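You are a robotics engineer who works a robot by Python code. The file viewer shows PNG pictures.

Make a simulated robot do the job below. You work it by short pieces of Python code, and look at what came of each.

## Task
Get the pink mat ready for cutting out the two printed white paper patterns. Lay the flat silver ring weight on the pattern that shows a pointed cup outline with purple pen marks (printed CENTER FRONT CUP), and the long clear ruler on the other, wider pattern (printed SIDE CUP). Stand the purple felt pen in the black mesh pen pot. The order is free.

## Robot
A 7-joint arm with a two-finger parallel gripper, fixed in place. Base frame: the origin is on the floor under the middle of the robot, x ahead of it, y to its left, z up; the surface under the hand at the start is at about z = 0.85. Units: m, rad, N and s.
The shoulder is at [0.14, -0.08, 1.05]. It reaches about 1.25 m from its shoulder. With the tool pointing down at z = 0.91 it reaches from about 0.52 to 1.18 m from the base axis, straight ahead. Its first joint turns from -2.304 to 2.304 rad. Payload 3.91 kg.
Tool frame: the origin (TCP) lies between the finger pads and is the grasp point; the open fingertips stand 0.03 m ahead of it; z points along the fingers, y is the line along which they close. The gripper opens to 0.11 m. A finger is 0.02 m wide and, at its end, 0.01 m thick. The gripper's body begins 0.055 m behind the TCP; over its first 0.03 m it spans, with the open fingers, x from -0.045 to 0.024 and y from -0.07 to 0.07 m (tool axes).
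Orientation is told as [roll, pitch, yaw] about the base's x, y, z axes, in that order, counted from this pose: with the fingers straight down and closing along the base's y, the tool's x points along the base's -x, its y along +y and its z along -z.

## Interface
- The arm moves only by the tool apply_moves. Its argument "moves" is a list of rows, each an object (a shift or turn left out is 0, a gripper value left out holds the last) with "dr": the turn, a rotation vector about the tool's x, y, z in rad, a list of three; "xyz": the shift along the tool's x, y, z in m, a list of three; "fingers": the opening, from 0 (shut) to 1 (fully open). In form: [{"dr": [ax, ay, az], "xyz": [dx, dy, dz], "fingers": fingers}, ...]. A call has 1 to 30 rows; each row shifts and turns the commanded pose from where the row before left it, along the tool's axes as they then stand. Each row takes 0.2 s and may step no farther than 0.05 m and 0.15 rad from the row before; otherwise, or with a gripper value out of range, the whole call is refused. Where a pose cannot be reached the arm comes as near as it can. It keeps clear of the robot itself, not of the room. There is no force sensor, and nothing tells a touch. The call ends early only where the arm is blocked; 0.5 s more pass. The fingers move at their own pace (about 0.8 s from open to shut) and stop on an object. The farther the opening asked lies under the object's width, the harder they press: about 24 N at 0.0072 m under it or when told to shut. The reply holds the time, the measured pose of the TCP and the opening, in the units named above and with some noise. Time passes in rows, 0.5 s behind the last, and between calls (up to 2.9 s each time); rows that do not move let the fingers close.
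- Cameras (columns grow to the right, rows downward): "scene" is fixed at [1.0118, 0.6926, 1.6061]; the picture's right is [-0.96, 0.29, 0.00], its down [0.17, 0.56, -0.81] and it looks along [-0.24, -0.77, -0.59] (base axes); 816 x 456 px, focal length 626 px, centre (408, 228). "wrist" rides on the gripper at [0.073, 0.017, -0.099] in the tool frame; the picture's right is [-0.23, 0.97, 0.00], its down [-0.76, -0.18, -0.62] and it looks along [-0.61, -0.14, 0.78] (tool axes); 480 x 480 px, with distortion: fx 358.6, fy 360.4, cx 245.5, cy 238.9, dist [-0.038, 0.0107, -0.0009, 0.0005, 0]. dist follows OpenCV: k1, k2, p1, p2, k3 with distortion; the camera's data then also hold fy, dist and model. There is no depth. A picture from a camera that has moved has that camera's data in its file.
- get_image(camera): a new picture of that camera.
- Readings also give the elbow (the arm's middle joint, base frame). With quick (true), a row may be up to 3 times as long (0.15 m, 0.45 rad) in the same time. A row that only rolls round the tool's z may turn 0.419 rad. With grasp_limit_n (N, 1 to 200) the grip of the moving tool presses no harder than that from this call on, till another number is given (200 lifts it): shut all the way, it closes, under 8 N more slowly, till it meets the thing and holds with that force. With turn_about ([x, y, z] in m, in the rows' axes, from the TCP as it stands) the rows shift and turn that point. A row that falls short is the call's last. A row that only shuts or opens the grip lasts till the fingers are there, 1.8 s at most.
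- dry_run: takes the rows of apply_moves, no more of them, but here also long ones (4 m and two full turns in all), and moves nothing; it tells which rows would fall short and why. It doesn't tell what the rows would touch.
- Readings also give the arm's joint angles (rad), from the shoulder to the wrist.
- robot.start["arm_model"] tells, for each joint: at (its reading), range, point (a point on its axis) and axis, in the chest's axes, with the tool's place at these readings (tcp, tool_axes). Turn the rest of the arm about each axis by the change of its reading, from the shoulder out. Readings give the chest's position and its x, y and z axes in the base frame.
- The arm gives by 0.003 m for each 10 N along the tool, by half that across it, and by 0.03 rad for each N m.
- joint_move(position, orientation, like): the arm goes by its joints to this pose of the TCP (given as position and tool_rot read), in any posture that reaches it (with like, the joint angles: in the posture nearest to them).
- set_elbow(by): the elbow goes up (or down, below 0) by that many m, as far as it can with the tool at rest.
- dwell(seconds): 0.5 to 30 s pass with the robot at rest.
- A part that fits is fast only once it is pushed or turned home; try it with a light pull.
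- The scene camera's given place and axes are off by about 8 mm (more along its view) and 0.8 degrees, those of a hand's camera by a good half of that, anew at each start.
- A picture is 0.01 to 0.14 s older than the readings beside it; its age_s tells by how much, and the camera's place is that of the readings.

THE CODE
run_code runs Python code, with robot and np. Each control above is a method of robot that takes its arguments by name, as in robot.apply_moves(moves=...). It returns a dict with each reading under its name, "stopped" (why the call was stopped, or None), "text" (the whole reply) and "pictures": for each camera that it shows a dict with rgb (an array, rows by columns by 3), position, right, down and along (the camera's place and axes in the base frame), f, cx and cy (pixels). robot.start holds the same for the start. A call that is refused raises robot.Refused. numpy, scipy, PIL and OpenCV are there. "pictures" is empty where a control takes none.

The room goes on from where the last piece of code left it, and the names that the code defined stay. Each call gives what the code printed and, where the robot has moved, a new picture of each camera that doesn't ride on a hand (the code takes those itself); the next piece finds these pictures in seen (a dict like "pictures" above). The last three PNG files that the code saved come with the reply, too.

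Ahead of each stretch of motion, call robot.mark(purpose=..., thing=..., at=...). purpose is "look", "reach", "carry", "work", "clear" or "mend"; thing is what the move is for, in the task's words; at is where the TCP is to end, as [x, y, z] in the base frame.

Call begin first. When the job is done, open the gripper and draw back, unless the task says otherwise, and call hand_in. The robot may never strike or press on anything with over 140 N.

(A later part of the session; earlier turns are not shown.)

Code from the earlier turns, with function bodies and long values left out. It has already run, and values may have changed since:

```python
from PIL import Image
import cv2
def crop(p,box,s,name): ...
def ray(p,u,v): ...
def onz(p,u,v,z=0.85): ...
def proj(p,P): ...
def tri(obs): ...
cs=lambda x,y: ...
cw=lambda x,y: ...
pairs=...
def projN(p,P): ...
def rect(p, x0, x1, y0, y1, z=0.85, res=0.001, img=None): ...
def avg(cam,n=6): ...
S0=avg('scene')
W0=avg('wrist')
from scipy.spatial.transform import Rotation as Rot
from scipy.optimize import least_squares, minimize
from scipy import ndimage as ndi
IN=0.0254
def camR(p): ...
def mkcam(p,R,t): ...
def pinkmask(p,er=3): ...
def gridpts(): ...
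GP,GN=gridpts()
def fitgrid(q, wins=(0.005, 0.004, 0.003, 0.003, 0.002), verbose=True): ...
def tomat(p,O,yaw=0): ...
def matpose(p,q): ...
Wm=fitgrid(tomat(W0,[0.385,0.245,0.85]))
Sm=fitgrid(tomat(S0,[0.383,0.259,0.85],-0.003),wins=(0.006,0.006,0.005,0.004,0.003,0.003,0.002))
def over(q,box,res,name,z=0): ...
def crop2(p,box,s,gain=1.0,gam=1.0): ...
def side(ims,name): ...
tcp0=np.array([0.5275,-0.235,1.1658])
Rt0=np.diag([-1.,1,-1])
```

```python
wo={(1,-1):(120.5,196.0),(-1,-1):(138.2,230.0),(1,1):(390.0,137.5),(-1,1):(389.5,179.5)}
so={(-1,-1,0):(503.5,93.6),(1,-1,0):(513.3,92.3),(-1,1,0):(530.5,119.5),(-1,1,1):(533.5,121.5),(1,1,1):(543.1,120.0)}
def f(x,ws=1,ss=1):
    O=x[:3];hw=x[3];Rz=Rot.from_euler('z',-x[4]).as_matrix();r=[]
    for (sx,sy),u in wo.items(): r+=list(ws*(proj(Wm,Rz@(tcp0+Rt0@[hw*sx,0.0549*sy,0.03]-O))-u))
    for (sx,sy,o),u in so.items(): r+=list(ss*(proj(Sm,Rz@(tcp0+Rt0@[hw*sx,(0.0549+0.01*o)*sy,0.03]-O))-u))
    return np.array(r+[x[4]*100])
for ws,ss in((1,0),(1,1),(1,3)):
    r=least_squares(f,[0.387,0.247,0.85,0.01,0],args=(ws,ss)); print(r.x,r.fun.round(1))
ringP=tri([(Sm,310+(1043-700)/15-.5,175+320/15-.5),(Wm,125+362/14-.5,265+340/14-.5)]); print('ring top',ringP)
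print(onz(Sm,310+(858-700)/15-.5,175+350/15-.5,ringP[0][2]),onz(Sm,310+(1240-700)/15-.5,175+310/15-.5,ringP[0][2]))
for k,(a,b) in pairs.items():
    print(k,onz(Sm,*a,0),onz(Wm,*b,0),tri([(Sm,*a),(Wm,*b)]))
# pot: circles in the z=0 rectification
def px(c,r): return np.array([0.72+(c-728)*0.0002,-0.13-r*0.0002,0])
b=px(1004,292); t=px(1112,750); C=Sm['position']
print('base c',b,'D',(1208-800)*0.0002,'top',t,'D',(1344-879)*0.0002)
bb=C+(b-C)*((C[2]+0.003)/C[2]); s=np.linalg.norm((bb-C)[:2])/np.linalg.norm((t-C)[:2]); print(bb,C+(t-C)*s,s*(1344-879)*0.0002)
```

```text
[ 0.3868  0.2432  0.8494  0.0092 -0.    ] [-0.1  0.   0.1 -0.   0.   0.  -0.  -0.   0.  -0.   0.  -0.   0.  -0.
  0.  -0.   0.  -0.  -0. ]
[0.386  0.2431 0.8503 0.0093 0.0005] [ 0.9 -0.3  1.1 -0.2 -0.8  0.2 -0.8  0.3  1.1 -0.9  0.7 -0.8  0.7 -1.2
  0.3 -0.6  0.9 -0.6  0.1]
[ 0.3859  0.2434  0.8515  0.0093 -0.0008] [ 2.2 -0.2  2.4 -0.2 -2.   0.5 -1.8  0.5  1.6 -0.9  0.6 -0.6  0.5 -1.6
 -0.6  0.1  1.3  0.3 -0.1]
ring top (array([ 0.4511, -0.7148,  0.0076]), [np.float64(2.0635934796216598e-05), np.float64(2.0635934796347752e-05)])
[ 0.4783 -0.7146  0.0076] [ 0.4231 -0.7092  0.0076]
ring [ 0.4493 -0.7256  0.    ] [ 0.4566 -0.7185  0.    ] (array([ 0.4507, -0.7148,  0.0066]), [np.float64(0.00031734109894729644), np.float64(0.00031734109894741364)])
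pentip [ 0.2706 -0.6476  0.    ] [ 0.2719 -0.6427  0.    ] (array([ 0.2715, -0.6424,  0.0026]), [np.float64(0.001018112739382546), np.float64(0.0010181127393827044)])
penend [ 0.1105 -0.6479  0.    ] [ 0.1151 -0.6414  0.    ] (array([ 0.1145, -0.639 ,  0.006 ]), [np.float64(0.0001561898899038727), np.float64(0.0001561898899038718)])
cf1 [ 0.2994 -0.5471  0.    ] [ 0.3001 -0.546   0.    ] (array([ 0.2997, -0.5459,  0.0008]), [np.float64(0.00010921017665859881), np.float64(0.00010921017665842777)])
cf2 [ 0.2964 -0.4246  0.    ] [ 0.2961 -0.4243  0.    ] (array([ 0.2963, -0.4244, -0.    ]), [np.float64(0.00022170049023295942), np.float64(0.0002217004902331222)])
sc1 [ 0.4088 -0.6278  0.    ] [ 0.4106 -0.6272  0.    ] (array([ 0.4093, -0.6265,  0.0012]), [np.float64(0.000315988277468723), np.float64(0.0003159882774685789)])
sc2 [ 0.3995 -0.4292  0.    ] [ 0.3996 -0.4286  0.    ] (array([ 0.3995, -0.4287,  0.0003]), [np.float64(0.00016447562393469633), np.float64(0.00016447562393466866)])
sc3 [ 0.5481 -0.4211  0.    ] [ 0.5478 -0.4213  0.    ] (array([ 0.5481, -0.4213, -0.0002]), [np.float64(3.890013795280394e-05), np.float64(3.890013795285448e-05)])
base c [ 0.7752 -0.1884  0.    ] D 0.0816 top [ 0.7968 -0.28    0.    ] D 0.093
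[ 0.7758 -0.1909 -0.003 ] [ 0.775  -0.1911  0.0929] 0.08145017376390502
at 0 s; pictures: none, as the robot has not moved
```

```python
from scipy.spatial.transform import Slerp
O=np.array([0.3863,0.2432,0.850])
def Rtool(roll=0,pitch=0,yaw=0): return Rot.from_euler('xyz',[roll,pitch,yaw]).as_matrix()@Rt0
cmd={'p':tcp0.copy(),'R':Rtool()}
def bez(pts,n=400):
    t=np.linspace(0,1,n)[:,None]; P=[np.array(p,float)[None]*np.ones((n,1)) for p in pts]
    while len(P)>1: P=[a*(1-t)+b*t for a,b in zip(P[:-1],P[1:])]
    return P[0]
def sm(u,a,b):
    x=np.clip((u-a)/(b-a),0,1); return x*x*(3-2*x)
def plan(ctrl,R1=None,rot=(0,1),vmax=0.046,wmax=0.14,ramp=(2.5,3),p0=None,R0=None,P=None,Rs=None):
    p0=cmd['p'] if p0 is None else p0; R0=cmd['R'] if R0 is None else R0; R1=R0 if R1 is None else R1
    if P is None: P=bez([p0]+list(ctrl))
    L=np.r_[0,np.cumsum(np.linalg.norm(np.diff(P,axis=0),axis=1))]; u=L/max(L[-1],1e-9)
    if Rs is None:
        rv=Rot.from_matrix(R1@R0.T).as_rotvec(); Rs=Rot.from_rotvec(sm(u,*rot)[:,None]*rv)*Rot.from_matrix(R0)
    dth=(Rs[1:]*Rs[:-1].inv()).magnitude()
    c=np.r_[0,np.cumsum(np.maximum(np.diff(L)/vmax,dth/wmax))]
    N=int(np.ceil(c[-1]+sum(ramp)/2))
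    while True:
        k=np.arange(N)+0.5; v=np.minimum(1,np.minimum(k/ramp[0],(N-k)/ramp[1]))
        if v.sum()>=c[-1]-1e-9: break
        N+=1
    s=np.cumsum(v)/v.sum()*c[-1]; idx=np.interp(s,c,np.arange(len(c)))
    Pk=np.stack([np.interp(idx,np.arange(len(c)),P[:,i]) for i in range(3)],1)
    Rk=Slerp(np.arange(len(c)),Rs)(np.clip(idx,0,len(c)-1)).as_matrix()
    return list(zip(Pk,Rk))
def rows(poses,fing=None):
    p,R=cmd['p'],cmd['R']; out=[]
    for i,(q,Q) in enumerate(poses):
        r={'xyz':(R.T@(q-p)).tolist(),'dr':Rot.from_matrix(R.T@Q).as_rotvec().tolist()}
        if fing and i in fing: r['fingers']=float(fing[i])
        out.append(r); p,R=q,Q
    return out
def go(poses,fing=None,**kw):
    r=robot.apply_moves(moves=rows(poses,fing),**kw)
    cmd['p'],cmd['R']=np.array(poses[-1][0]),np.array(poses[-1][1])
    print(len(poses),'rows; stopped:',r['stopped'],'| cmd',cmd['p'],'| at',r['position'],r['tool_rot'],'open',r['opening'],'t',r['time_s'],'q',r['joint angles'])
    return r
ring=O+[0.4511,-0.7148,0]; CF=O+[0.1835,-0.4875,0]; SC=O+[0.479,-0.525,0]; RU=O+[0.120,-0.0775,0]; POT=O+[0.7754,-0.191,0]
d=np.radians
seq=[(ring+[0,0,.031],Rtool()),(CF+[0,0,.032],Rtool()),(CF+[0,0,.1],Rtool()),(RU+[0,0,.1],Rtool()),(RU+[0,0,.03],Rtool()),(SC+[0,0,.1],Rtool(yaw=-d(88))),(SC+[0,0,.031],Rtool(yaw=-d(88))),
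 (np.array([0.63,-0.397,0.95]),Rtool(pitch=d(35))),(np.array([0.63,-0.397,0.881]),Rtool(pitch=d(35))),(POT+[-0.02,0,.24],Rtool(pitch=-d(50))),(POT+[-0.02,0,.13],Rtool(pitch=-d(50)))]
print(Rtool(pitch=d(35))[:,2])
print(robot.dry_run(moves=rows(seq))['text'])
```

```text
[-0.5736  0.     -0.8192]
every row is in reach
at 0 s; pictures: scene
```

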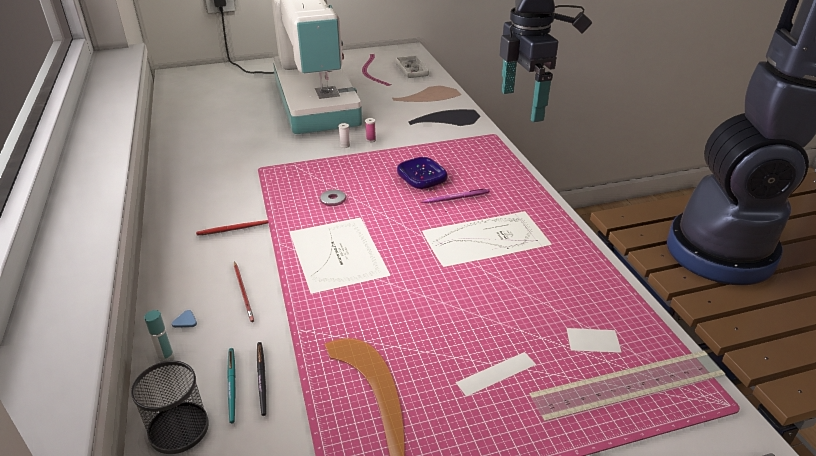

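```python
robot.mark(purpose='reach',thing='flat silver ring weight',at=(ring+[0,0,0.0315]).tolist())
r=go(plan([ring+[-0.04,0.03,0.19],ring+[0,0,0.065]]),fing={3:0.72})
def state(n=5):
    rs=[robot.get_image(camera='wrist') for i in range(n)]
    ps=[r['pictures']['wrist'] for r in rs]; p=dict(ps[-1]); p['rgb']=np.mean([q['rgb'] for q in ps],0).round().astype(np.uint8)
    for k in ['position','right','down','along']: p[k]=np.mean([q[k] for q in ps],0)
    if 'position' in rs[0]:
        p['tcp']=np.mean([r['position'] for r in rs],0); p['rot']=np.mean([r['tool_rot'] for r in rs],0); p['open']=np.mean([r['opening'] for r in rs]); print(p['tcp'],p['rot'],p['open'])
    return p
W1=state(); crop(W1,(0,0,480,480),2,'w.png')
print(robot.get_image(camera='wrist')['text'])
```

```text
14 rows; stopped: None | cmd [ 0.8374 -0.4716  0.915 ] | at [0.8371, -0.4706, 0.9139] [0.0, 0.0, 0.001] open 0.0791 t 3.5 q [0.454, 0.742, -0.082, 1.56, 0.073, 0.845, -0.564]
taken
at 3 s; pictures: scene, w.png
```

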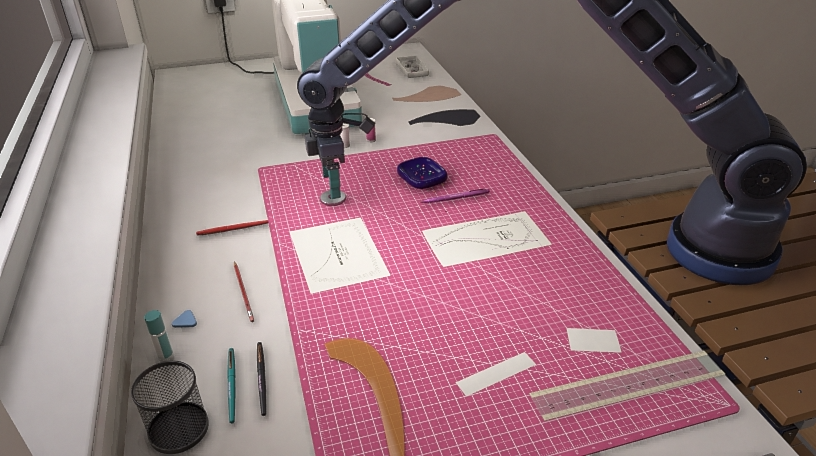

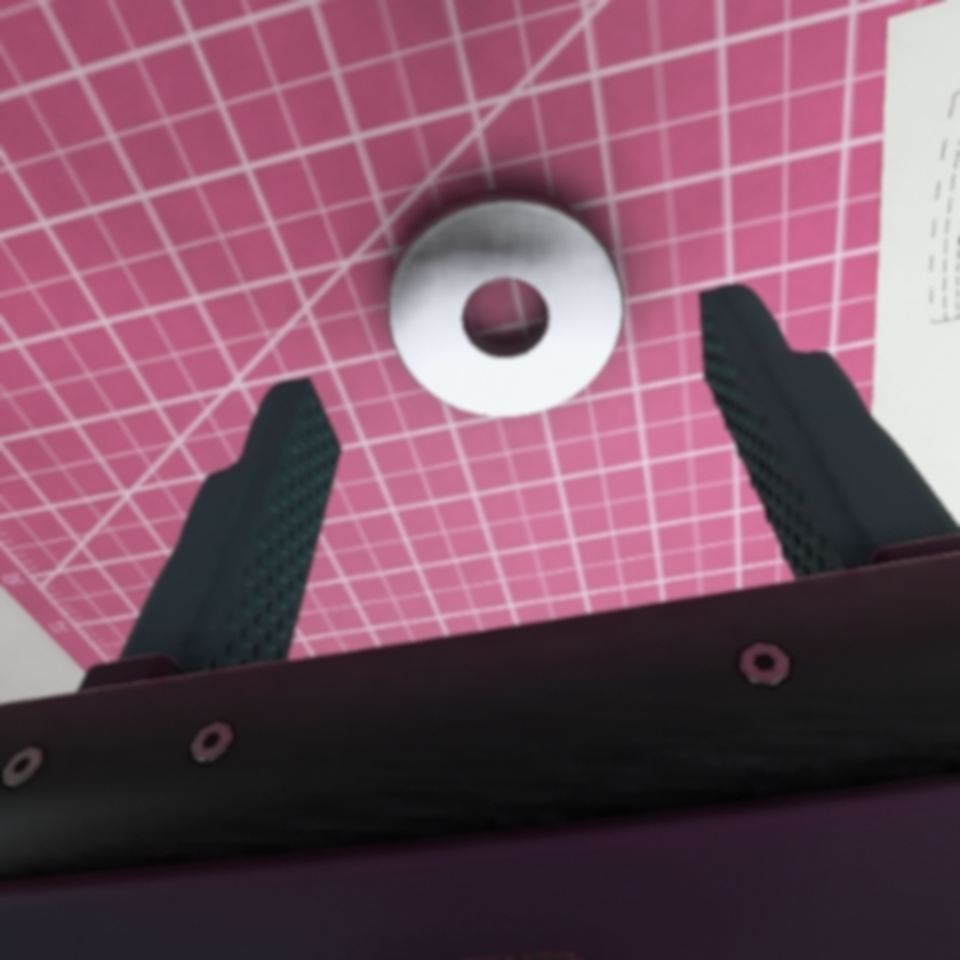

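```python
# hand-eye correction from the first picture (fingertip fit): true camera = given camera * (dR, dt)
O0=np.array([0.3868,0.2432,0.8494])
dR=camR(W0).T@camR(Wm); dt=camR(W0).T@(Wm['position']+O0-W0['position']); print(Rot.from_matrix(dR).as_rotvec(),dt)
def fix(p): return mkcam(p,camR(p)@dR,p['position']+camR(p)@dt)
camT=Rt0.T@(Wm['position']+O0-tcp0); camRT=Rt0.T@camR(Wm)
def toolinmat(q):
    Rt=camR(q)@camRT.T; return q['position']-Rt@camT, Rt
W1m=fitgrid(tomat(fix(W1),O),wins=(0.004,0.003,0.002,0.002)); print(matpose(fix(W1),W1m),'O',fix(W1)['position']-W1m['position'])
pt,Rt=toolinmat(W1m); print('tcp in mat',pt,Rot.from_matrix(Rt@Rt0.T).as_rotvec(),'O via tcp',np.array(r['position'])-pt, 'tips',pt+Rt@[0,0,0.03])
print(tri([(W1m,*cw(506,317)),(Sm,310+(1043-700)/15-.5,175+320/15-.5),(Wm,125+362/14-.5,265+340/14-.5)]))
Wt=mkcam(W1,camRT,camT)
for sx in(-1,1):
  for sy in(-1,1): print(sx,sy,(proj(Wt,[0.0092*sx,0.0791/2*sy,0.03])+.5)*2)
Image.fromarray(rect(W1m,0.40,0.50,-0.765,-0.665,z=0.0076,res=0.000125)).save('w.png')
```

```text
[-0.0062  0.0026  0.0064] [-0.0043 -0.0008  0.0009]
n 194 med res px 0.0051429582842507475
(array([0.002 , 0.0016, 0.0016]), array([0.3876, 0.2416, 0.8521])) O [0.389  0.2419 0.8501]
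tcp in mat [ 0.4501 -0.7146  0.0652] [0.0005 0.0002 0.0005] O via tcp [0.387  0.244  0.8487] tips [ 0.4501 -0.7146  0.0352]
(array([ 0.4509, -0.7145,  0.0078]), [np.float64(0.00037765102371133043), np.float64(0.00027867750549737737), np.float64(0.0001760648725159268)])
-1 -1 [341.7154 447.9335]
-1 1 [703.934  375.1135]
1 -1 [309.7737 377.7179]
1 1 [698.868  293.2888]
at 3 s; pictures: w.png
```

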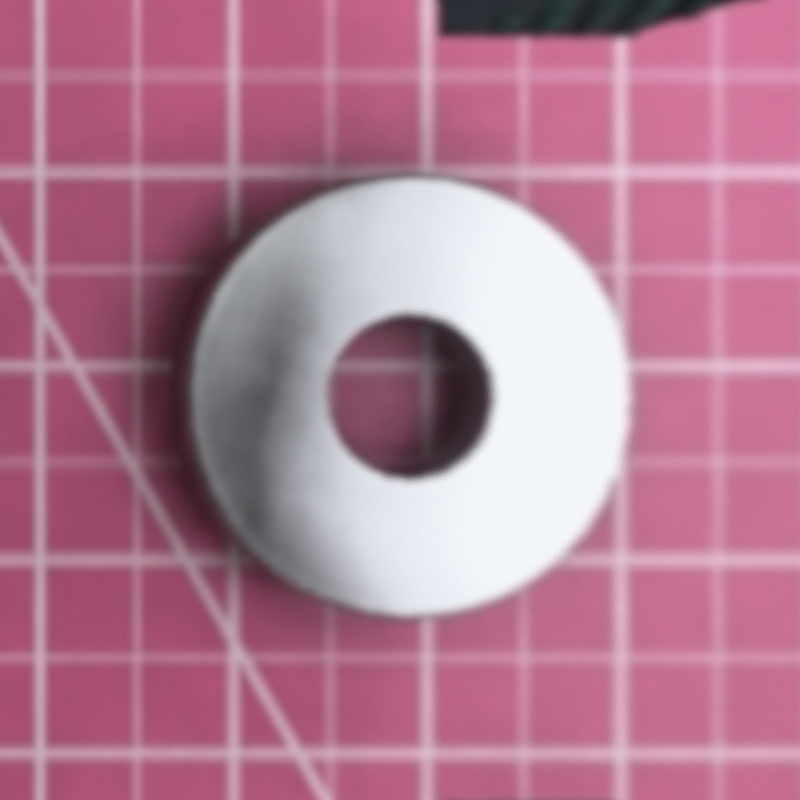

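```python
g=cmd['p']+[0.001,0,-0.034]
ps=plan([g],vmax=0.02,ramp=(1,3)); n=len(ps); ps+= [ps[-1]]
r=go(ps,fing={n:0.0})
W2=state(); crop(W2,(0,0,480,480),2,'w.png')
W2m=fitgrid(tomat(fix(W2),O+[0.002,-0.001,0]),wins=(0.004,0.003,0.002,0.002)); pt,Rt=toolinmat(W2m); print('tips',pt+Rt@[0,0,0.03],Rot.from_matrix(Rt@Rt0.T).as_rotvec())
```

```text
5 rows; stopped: None | cmd [ 0.8384 -0.4716  0.881 ] | at [0.838, -0.472, 0.8823] [-0.002, 0.001, -0.001] open 0.0549 t 5.6 q [0.457, 0.778, -0.08, 1.564, 0.075, 0.801, -0.564]
n 129 med res px 0.004243760263552185
tips [ 0.4504 -0.716   0.0034] [-0.0021  0.0005 -0.0006]
at 6 s; pictures: scene, w.png
```

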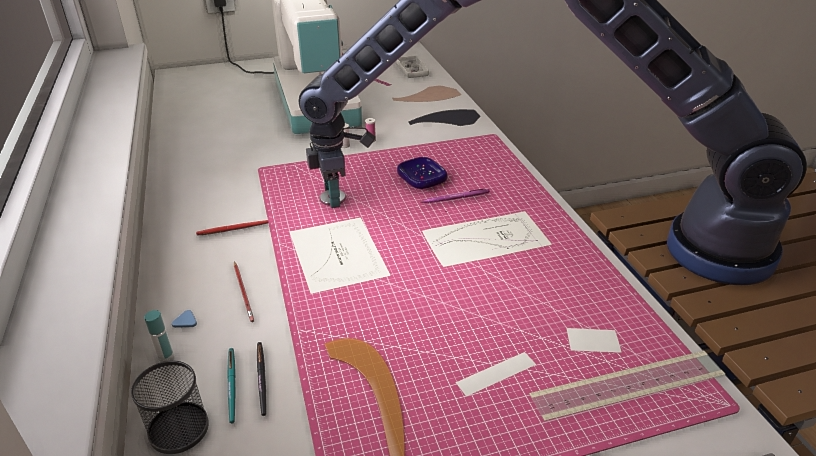

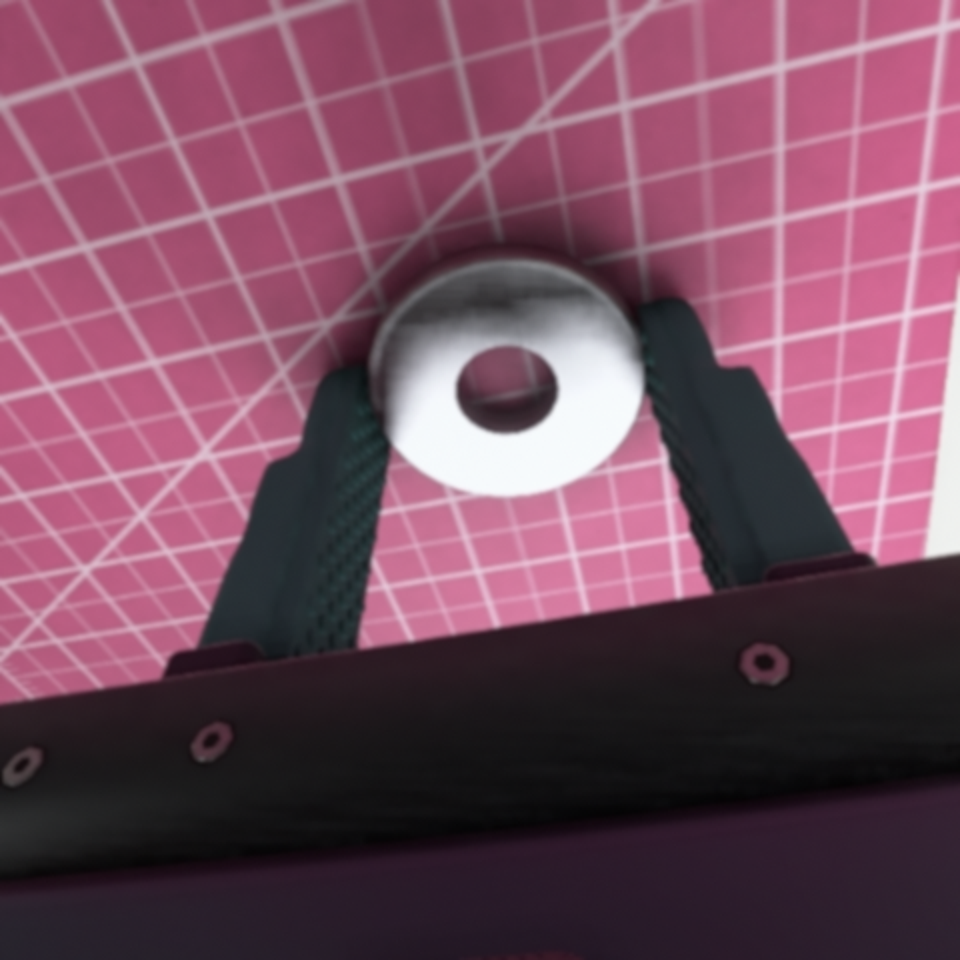

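```python
tgt=np.array([CF[0],CF[1],0.8820])
robot.mark(purpose='carry',thing='flat silver ring weight',at=tgt.tolist())
p0=cmd['p']; up=np.array([0,0,1.])
ps=plan([p0+up*0.10,tgt+up*0.11,tgt+up*0.008],ramp=(3,3.5)); ps+=[(tgt+up*0.003,cmd['R']),(tgt,cmd['R'])]
r=go(ps)
W3=state(); crop(W3,(0,0,480,480),2,'w.png')
W3m=fitgrid(tomat(fix(W3),O+[0.001,0,0]),wins=(0.004,0.003,0.002,0.002)); pt,Rt=toolinmat(W3m); print('tips',pt+Rt@[0,0,0.03],Rot.from_matrix(Rt@Rt0.T).as_rotvec())
```

```text
15 rows; stopped: None | cmd [ 0.5698 -0.2443  0.882 ] | at [0.57, -0.2432, 0.8846] [0.0, -0.002, 0.001] open 0.0001 t 9.0 q [0.307, 0.372, -0.061, 2.4, 0.063, 0.372, -0.422]
n 79 med res px 0.0072555920933185985
tips [ 0.183  -0.4871  0.0043] [ 0.0002 -0.0014  0.0002]
at 9 s; pictures: scene, w.png
```

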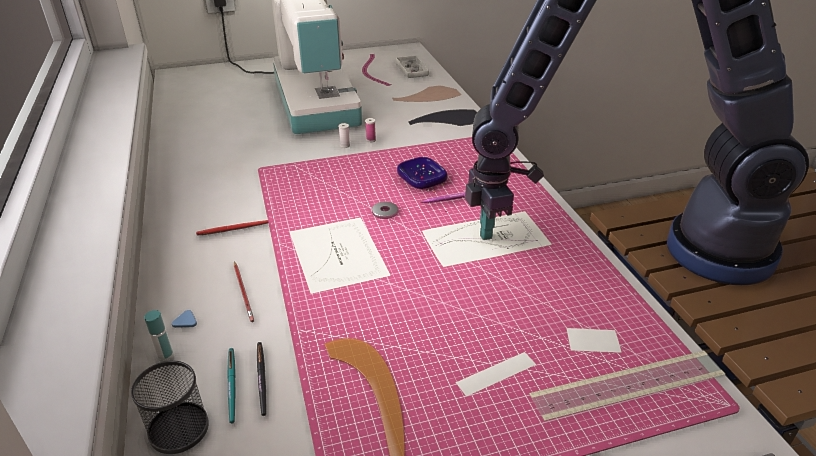

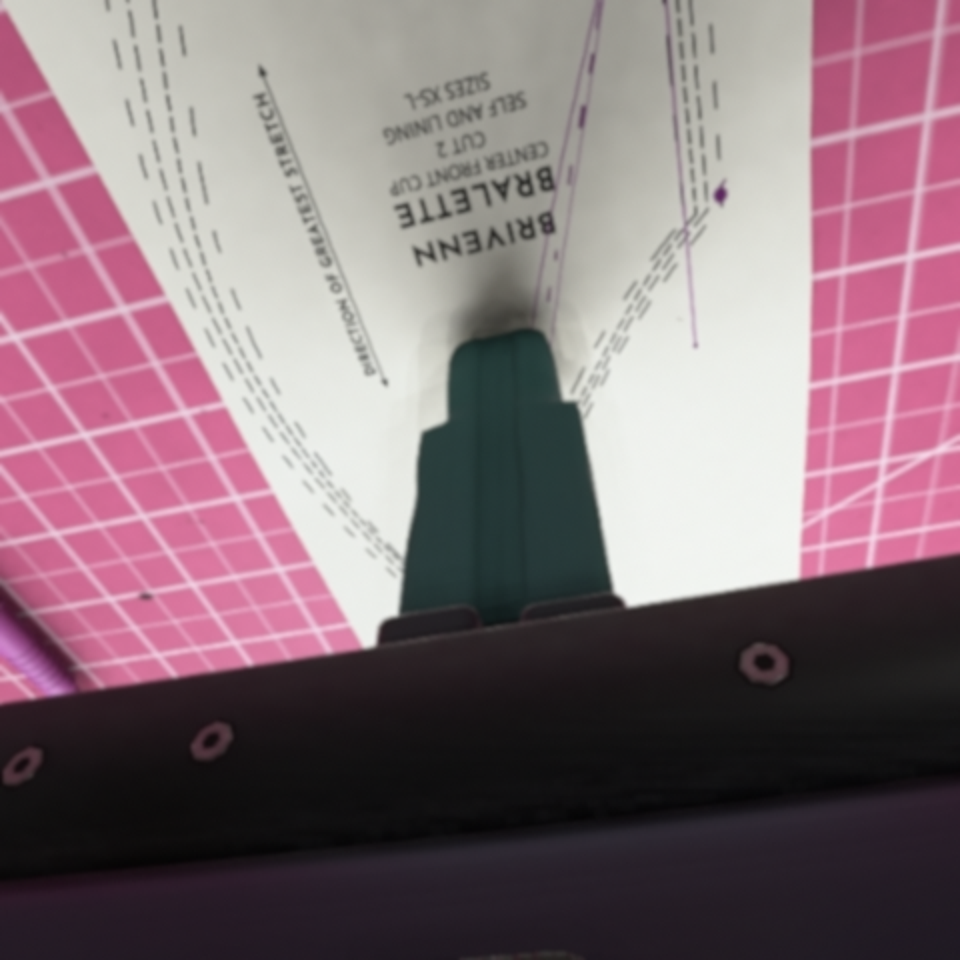

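```python
S3=avg('scene',8)
S3m=mkcam(S3,camR(Sm),Sm['position'])
side([crop2(S3,(466,205,512,251),15,gam=0.8),crop2(S3,(362,186,408,232),15)],'s.png')
side([crop2(W3,(215,140,295,220),9,gam=0.7),crop2(W2,(300,130,380,210),9,gam=0.6)],'w.png')
side([crop2(W2,(145,160,225,240),9,gam=0.6),crop2(W1,(325,125,405,205),9,gam=0.6)],'c.png')
for nm,Wk,Wkm in (('0',W0,Wm),('1',W1,W1m),('2',W2,W2m),('3',W3,W3m)):
    f_=fix(Wk); Rt_=camR(f_)@camRT.T; print(nm,'tcp from camera data',f_['position']-Rt_@camT,'O',f_['position']-Wkm['position'],Rot.from_matrix(Rt_@Rt0.T).as_rotvec())
print(camT)
for sx in(-1,1):
  for sy in(-1,1): print(sx,sy,(proj(S3m,pt+Rt@[0.0095*sx,0.01*sy,0.03])+.5-[466,205])*15)
print(S3['position'],S0['position'])
```

```text
0 tcp from camera data [ 0.5275 -0.235   1.1658] O [0.3868 0.2432 0.8494] [-0.  0.  0.]
1 tcp from camera data [ 0.8391 -0.4724  0.9151] O [0.389  0.2419 0.8501] [0.0025 0.0018 0.0021]
2 tcp from camera data [ 0.8391 -0.473   0.8827] O [0.3888 0.2426 0.8495] [-0.0007  0.0023  0.0011]
3 tcp from camera data [ 0.5732 -0.2431  0.8836] O [0.3901 0.2436 0.8493] [ 0.0038 -0.0023  0.0023]
[ 0.075   0.0141 -0.0977]
-1 -1 [219.7408 433.1584]
-1 1 [276.5098 518.5635]
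1 -1 [351.3475 409.327 ]
1 1 [409.5579 494.1325]
[1.0118 0.6926 1.6061] [1.0118 0.6926 1.6061]
at 9 s; pictures: s.png, w.png, c.png
```

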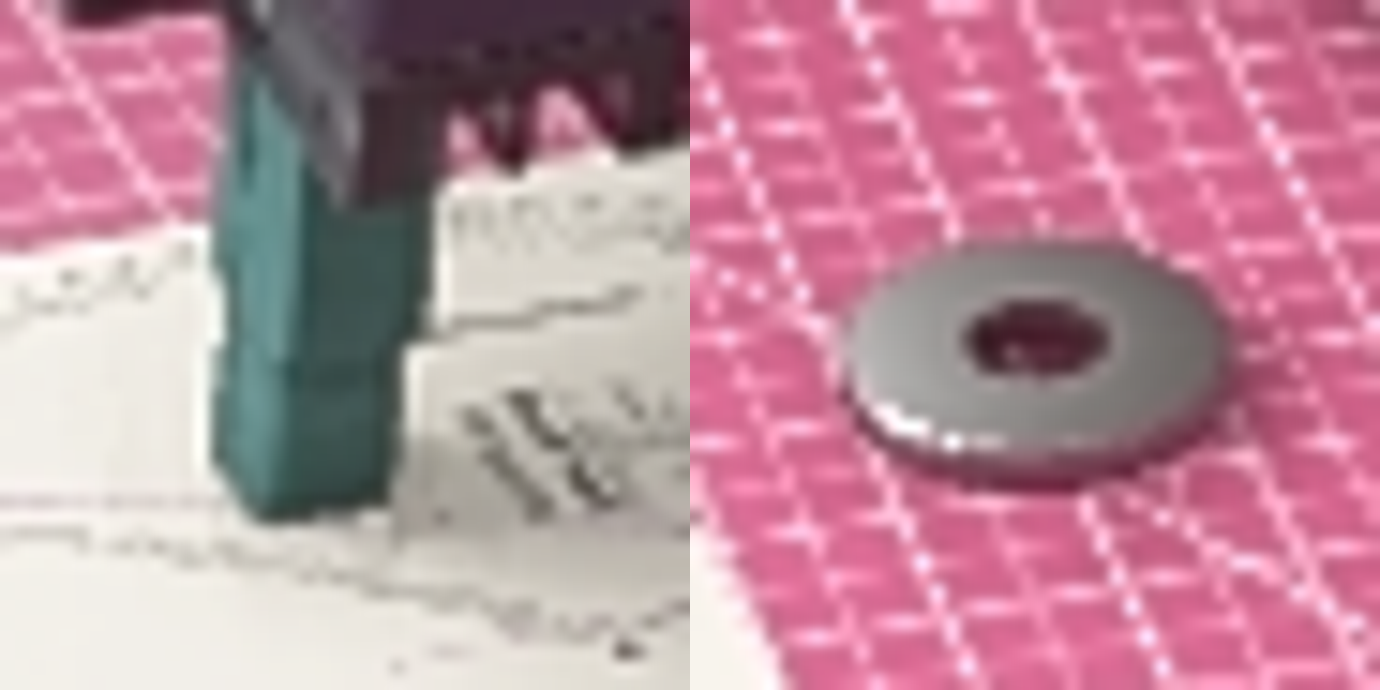

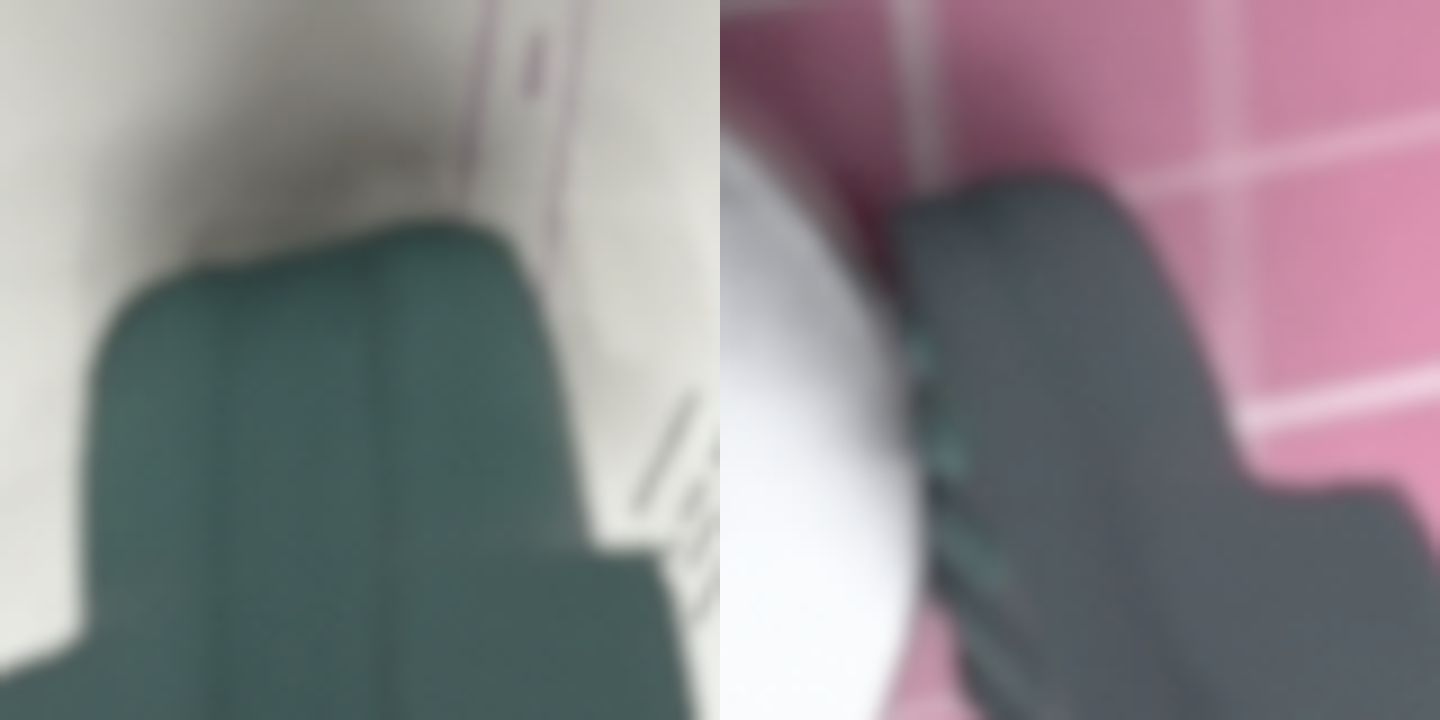

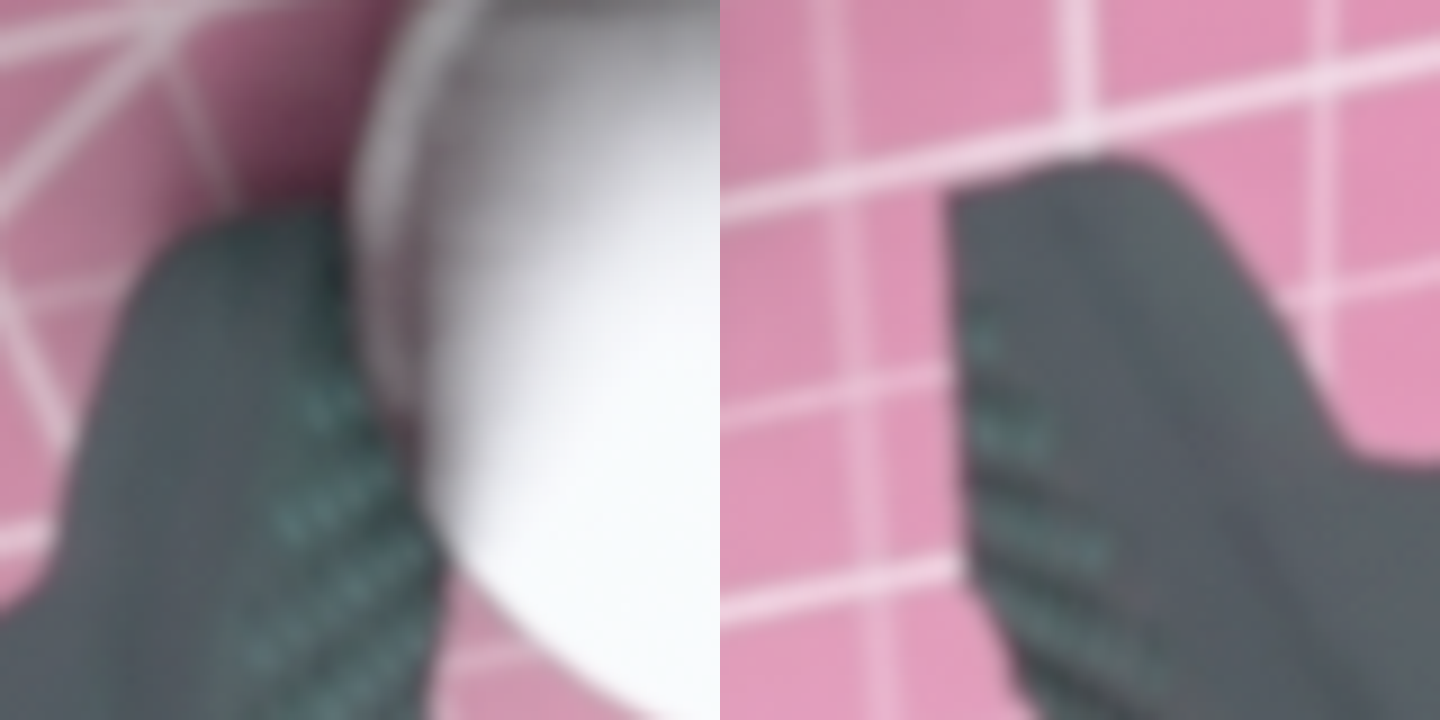

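```python
def rectT(p,x,y0,y1,z0,z1,res):
    ys=np.arange(y0,y1,res); zs=np.arange(z1,z0,-res); Y,Z=np.meshgrid(ys,zs)
    uv=projN(Wt,np.stack([np.full_like(Y,x),Y,Z],-1)).astype(np.float32)
    return cv2.remap(p['rgb'],uv[...,0],uv[...,1],cv2.INTER_CUBIC)
ims=[]
for sgn in(1,-1):
    row=[]
    for p,w in((W0,0.1099),(W1,0.0791),(W2,0.0549),(W3,0.0)):
        c=sgn*(w/2+0.007); a=rectT(p,0.0092,c-0.014,c+0.014,-0.005,0.036,0.00008)[:512,:350]
        a=(255*(a/255.)**0.65).astype(np.uint8); a=a.copy()
        for yy in (0,0.01): 
            k=int(round((sgn*(w/2+yy)-(c-0.014))/0.00008)); a[::6,k]=(255,255,0)
        a[75,::6]=(255,255,0); row.append(a)
    ims.append(np.hstack(row))
Image.fromarray(np.vstack(ims)).save('w.png')
```

```text
at 9 s; pictures: w.png
```

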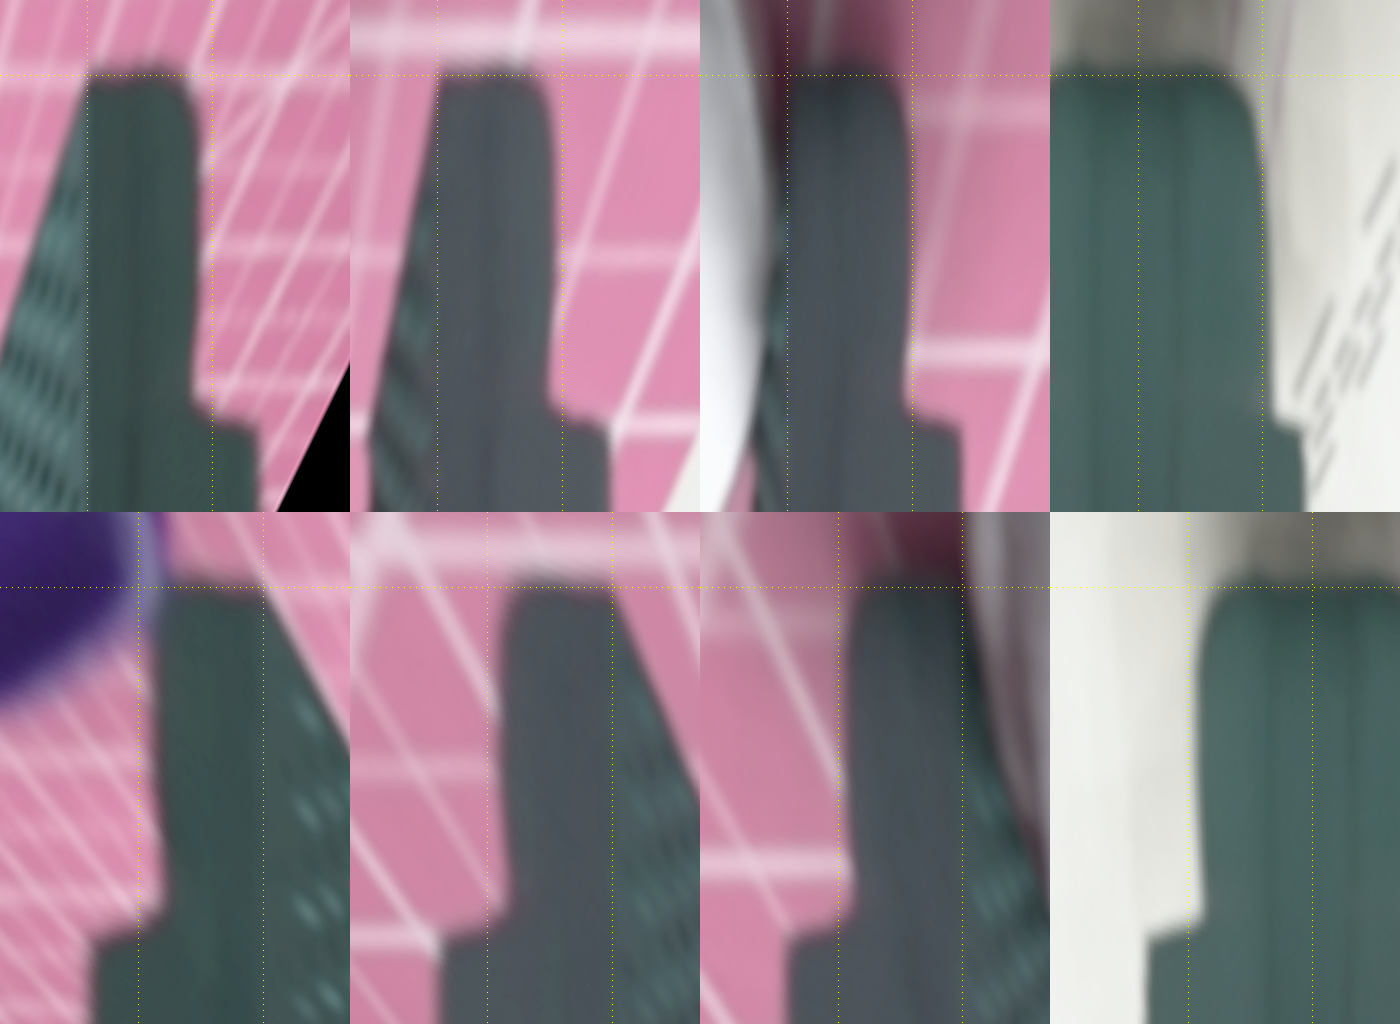

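```python
ringN=onz(Sm,362+(1038-690)/15-.5,186+340/15-.5,0.0078); print('ring now (mat)',ringN,ringN+O)
print('hole in grip',onz(W2m,*cw(507,389),0.0078))
side([Image.fromarray(rect(W2m,0.41,0.495,-0.757,-0.672,z=0.0078,res=0.000125)),Image.fromarray(rect(W1m,0.41,0.495,-0.757,-0.672,z=0.0078,res=0.000125))],'w.png')
# paper height: print seen from scene and wrist
def hp(a,s): 
    a=a.astype(float).mean(2); return ndi.gaussian_filter(a,s)-ndi.gaussian_filter(a,4*s)
for z in np.arange(-0.001,0.0031,0.0005):
    a=hp(rect(Sm,0.125,0.18,-0.535,-0.44,z=z,res=0.0003),4)[15:-15,15:-15]; b=hp(rect(W3m,0.125,0.18,-0.535,-0.44,z=z,res=0.0003),5)[15:-15,15:-15]
    print(round(z,4),np.corrcoef(a.ravel(),b.ravel())[0,1].round(3))
Image.fromarray(rect(S3m,0.05,0.6,-0.8,-0.38,z=0,res=0.0004)).save('s.png')
for i in range(3):
    p=robot.get_image(camera='wrist')['pictures']['wrist']; print(p['position'])
```

```text
ring now (mat) [ 0.3542 -0.6351  0.0078] [ 0.7405 -0.3919  0.8578]
hole in grip [ 0.4507 -0.7161  0.0078]
-0.001 0.527
-0.0005 0.622
0.0 0.665
0.0005 0.65
0.001 0.58
0.0015 0.468
0.002 0.329
0.0025 0.184
0.003 0.049
[ 0.4989 -0.2253  0.9824]
[ 0.4989 -0.2253  0.9824]
[ 0.4989 -0.2253  0.9824]
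at 9 s; pictures: w.png, s.png
```

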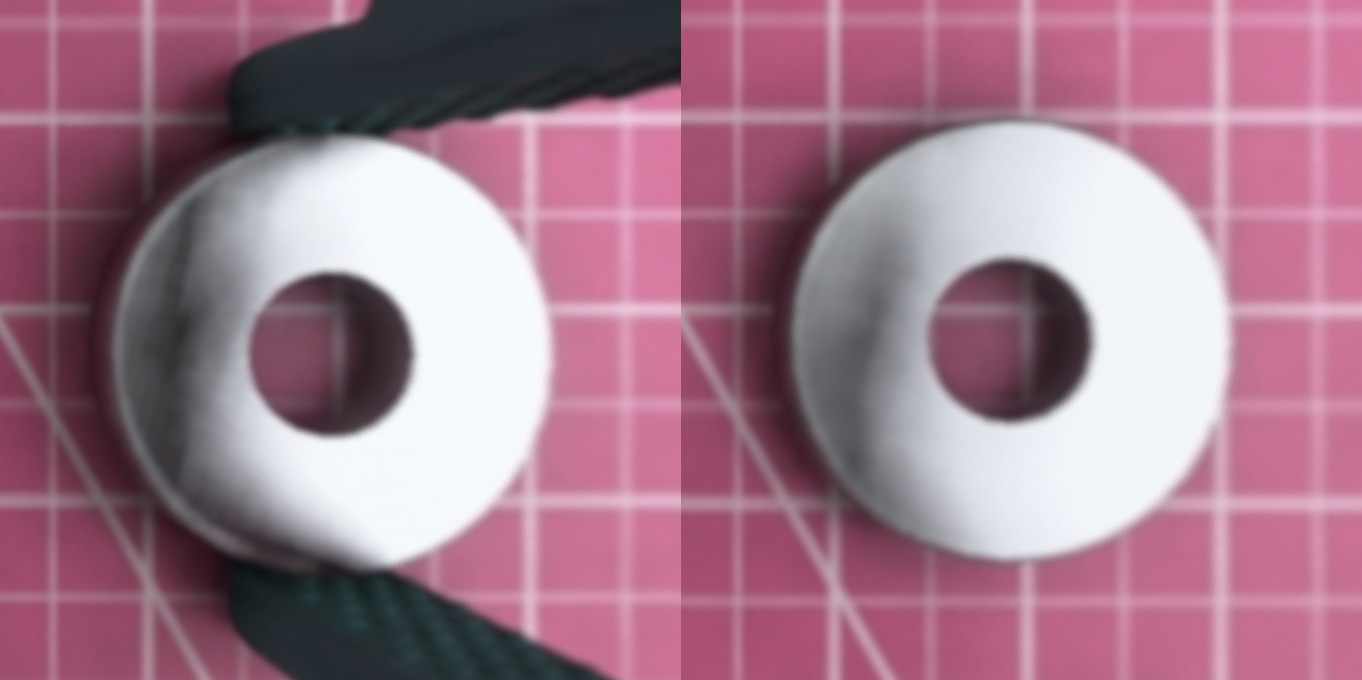

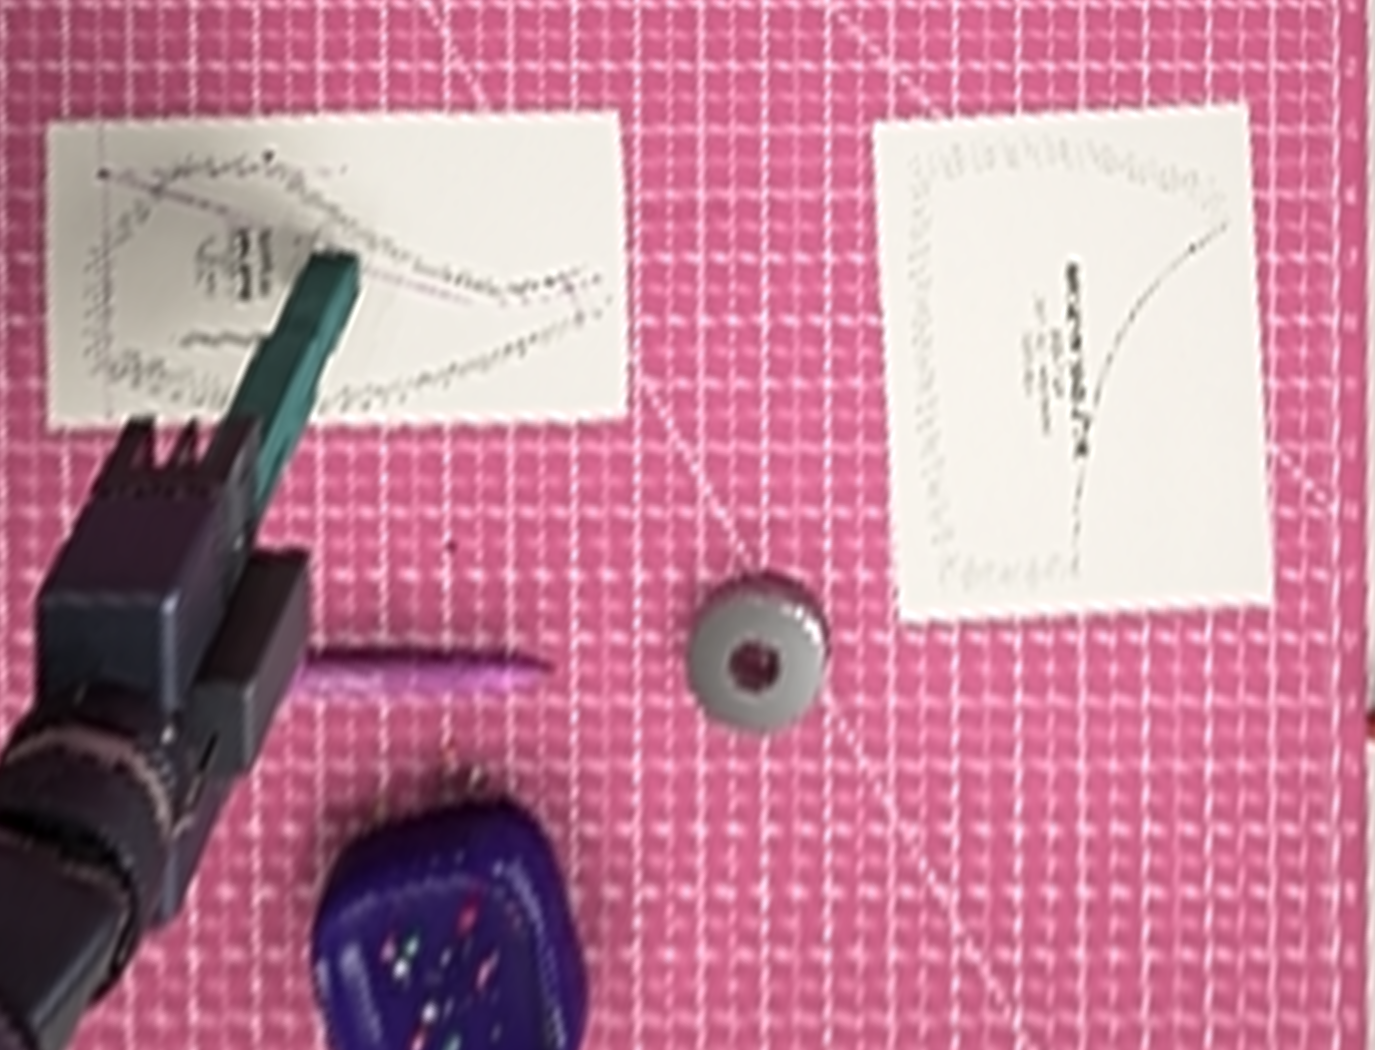

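```python
camT_old=camT.copy(); tipT=np.array([0,0,0.03]); camT=tipT+1.022*(camT_old-tipT); Wt=mkcam(W0,camRT,camT)
O=np.array([0.3854,0.2432,0.8526])
def look(name='w.png'):
    p=state(); crop(p,(0,0,480,480),2,name)
    q0=mkcam(p,cmd['R']@camRT,cmd['p']+cmd['R']@camT)
    q=fitgrid(tomat(q0,O),wins=(0.005,0.004,0.003,0.002,0.002)); pt,Rt=toolinmat(q)
    print('tips in mat',pt+Rt@tipT,'rot err',Rot.from_matrix(Rt@cmd['R'].T).as_rotvec(),'cmd-O tips',cmd['p']+cmd['R']@tipT-O)
    return q
g=np.array([*(ringN+O)[:2],0.888])
robot.mark(purpose='mend',thing='flat silver ring weight',at=[g[0],g[1],0.881])
p0=cmd['p']
r=go(plan([p0+up*0.06,g+up*0.075,g],ramp=(2.5,4)),fing={1:0.72})
W4m=look()
```

```text
10 rows; stopped: None | cmd [ 0.7396 -0.3919  0.888 ] | at [0.7406, -0.3909, 0.8881] [0.001, 0.0, 0.001] open 0.0796 t 11.4 q [0.424, 0.607, -0.066, 1.901, 0.066, 0.635, -0.531]
n 124 med res px 0.009619398132610361
tips in mat [ 0.3559 -0.6347  0.0058] rot err [ 0.0011 -0.0008 -0.0003] cmd-O tips [ 0.3542 -0.6351  0.0054]
at 11 s; pictures: scene, w.png
```

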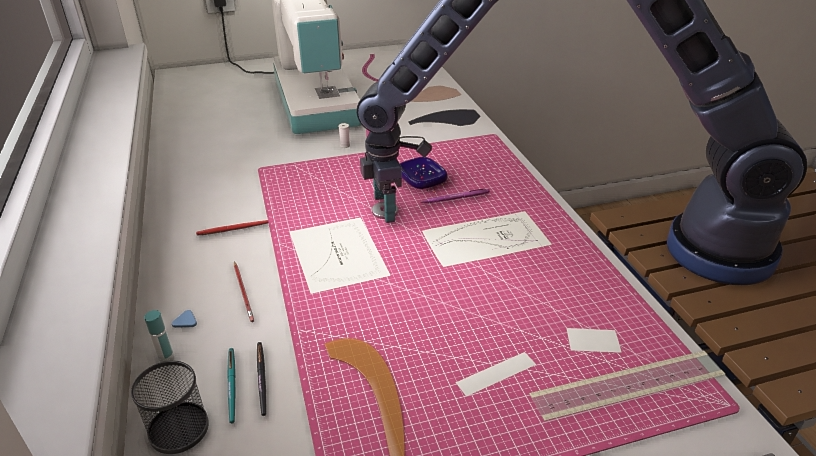

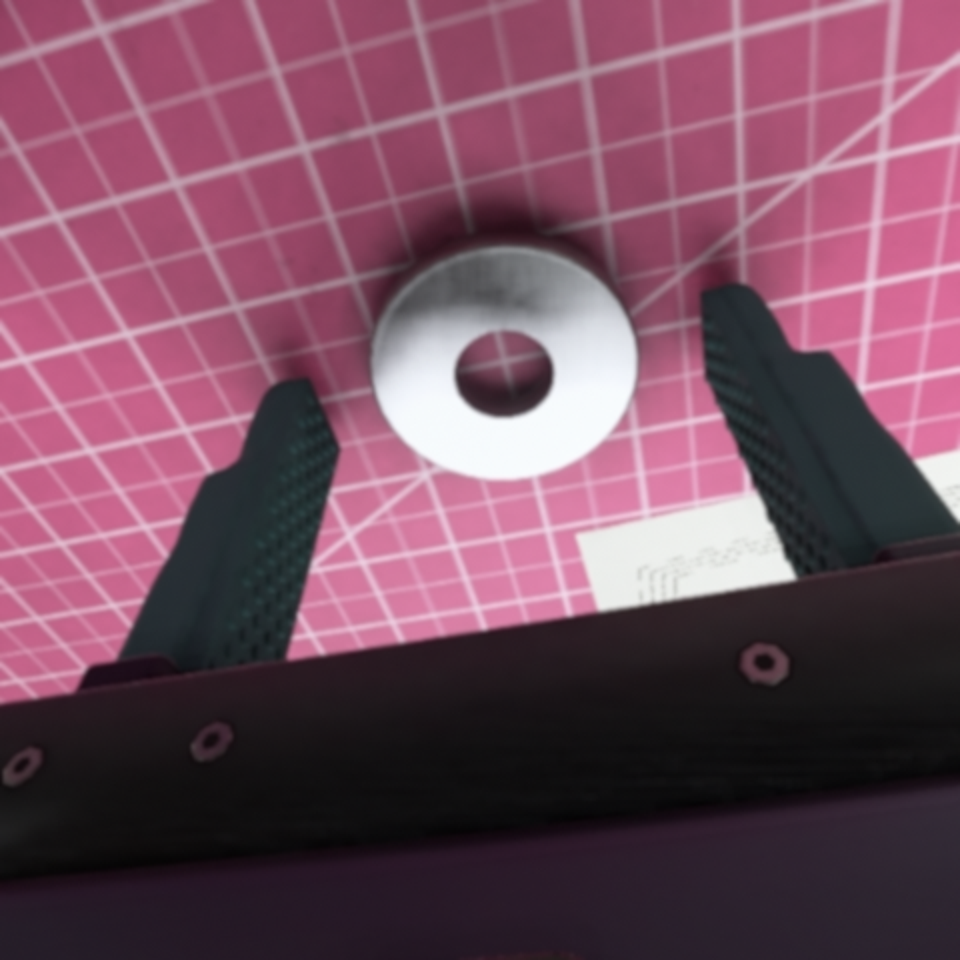

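```python
h=onz(W4m,*cw(504.5,372),0.0078); pt,Rt=toolinmat(W4m); tp=pt+Rt@tipT; print(h,tp)
g=cmd['p']+np.r_[(h-tp)[:2],0]; g[2]=0.8812
ps=plan([g],vmax=0.005,ramp=(1,1.5)); n=len(ps); ps+=[ps[-1]]
r=go(ps,fing={n:0.0})
W5m=look('w1.png')
r=go([(g+up*0.004,cmd['R']),(g+up*0.009,cmd['R'])])
W6a=robot.get_image(camera='wrist')['pictures']['wrist']
W6m=look('w2.png')
side([crop2(W5m,(160,100,350,270),4,gam=0.8),crop2(W6m,(160,100,350,270),4,gam=0.8)],'c.png')
```

```text
[ 0.3536 -0.6348  0.0078] [ 0.3559 -0.6347  0.0058]
4 rows; stopped: stopped in row 4: the arm was blocked; the commanded pose is now the measured one | cmd [ 0.7374 -0.392   0.8812] | at [0.737, -0.3904, 0.8839] [-0.003, -0.002, 0.0] open 0.0695 t 12.9 q [0.426, 0.609, -0.066, 1.911, 0.065, 0.62, -0.534]
n 113 med res px 0.015802907567493876
tips in mat [ 0.3521 -0.6351  0.0007] rot err [-0.0021 -0.0029  0.0003] cmd-O tips [ 0.352  -0.6352 -0.0014]
2 rows; stopped: None | cmd [ 0.7374 -0.392   0.8902] | at [0.7381, -0.3906, 0.892] [-0.003, -0.002, 0.0] open 0.0695 t 14.0 q [0.426, 0.599, -0.068, 1.908, 0.065, 0.635, -0.532]
n 133 med res px 0.02534835528825765
tips in mat [ 0.3533 -0.635   0.0095] rot err [-0.0014 -0.0031  0.0004] cmd-O tips [ 0.352  -0.6352  0.0076]
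at 14 s; pictures: scene, w1.png, w2.png, c.png
```

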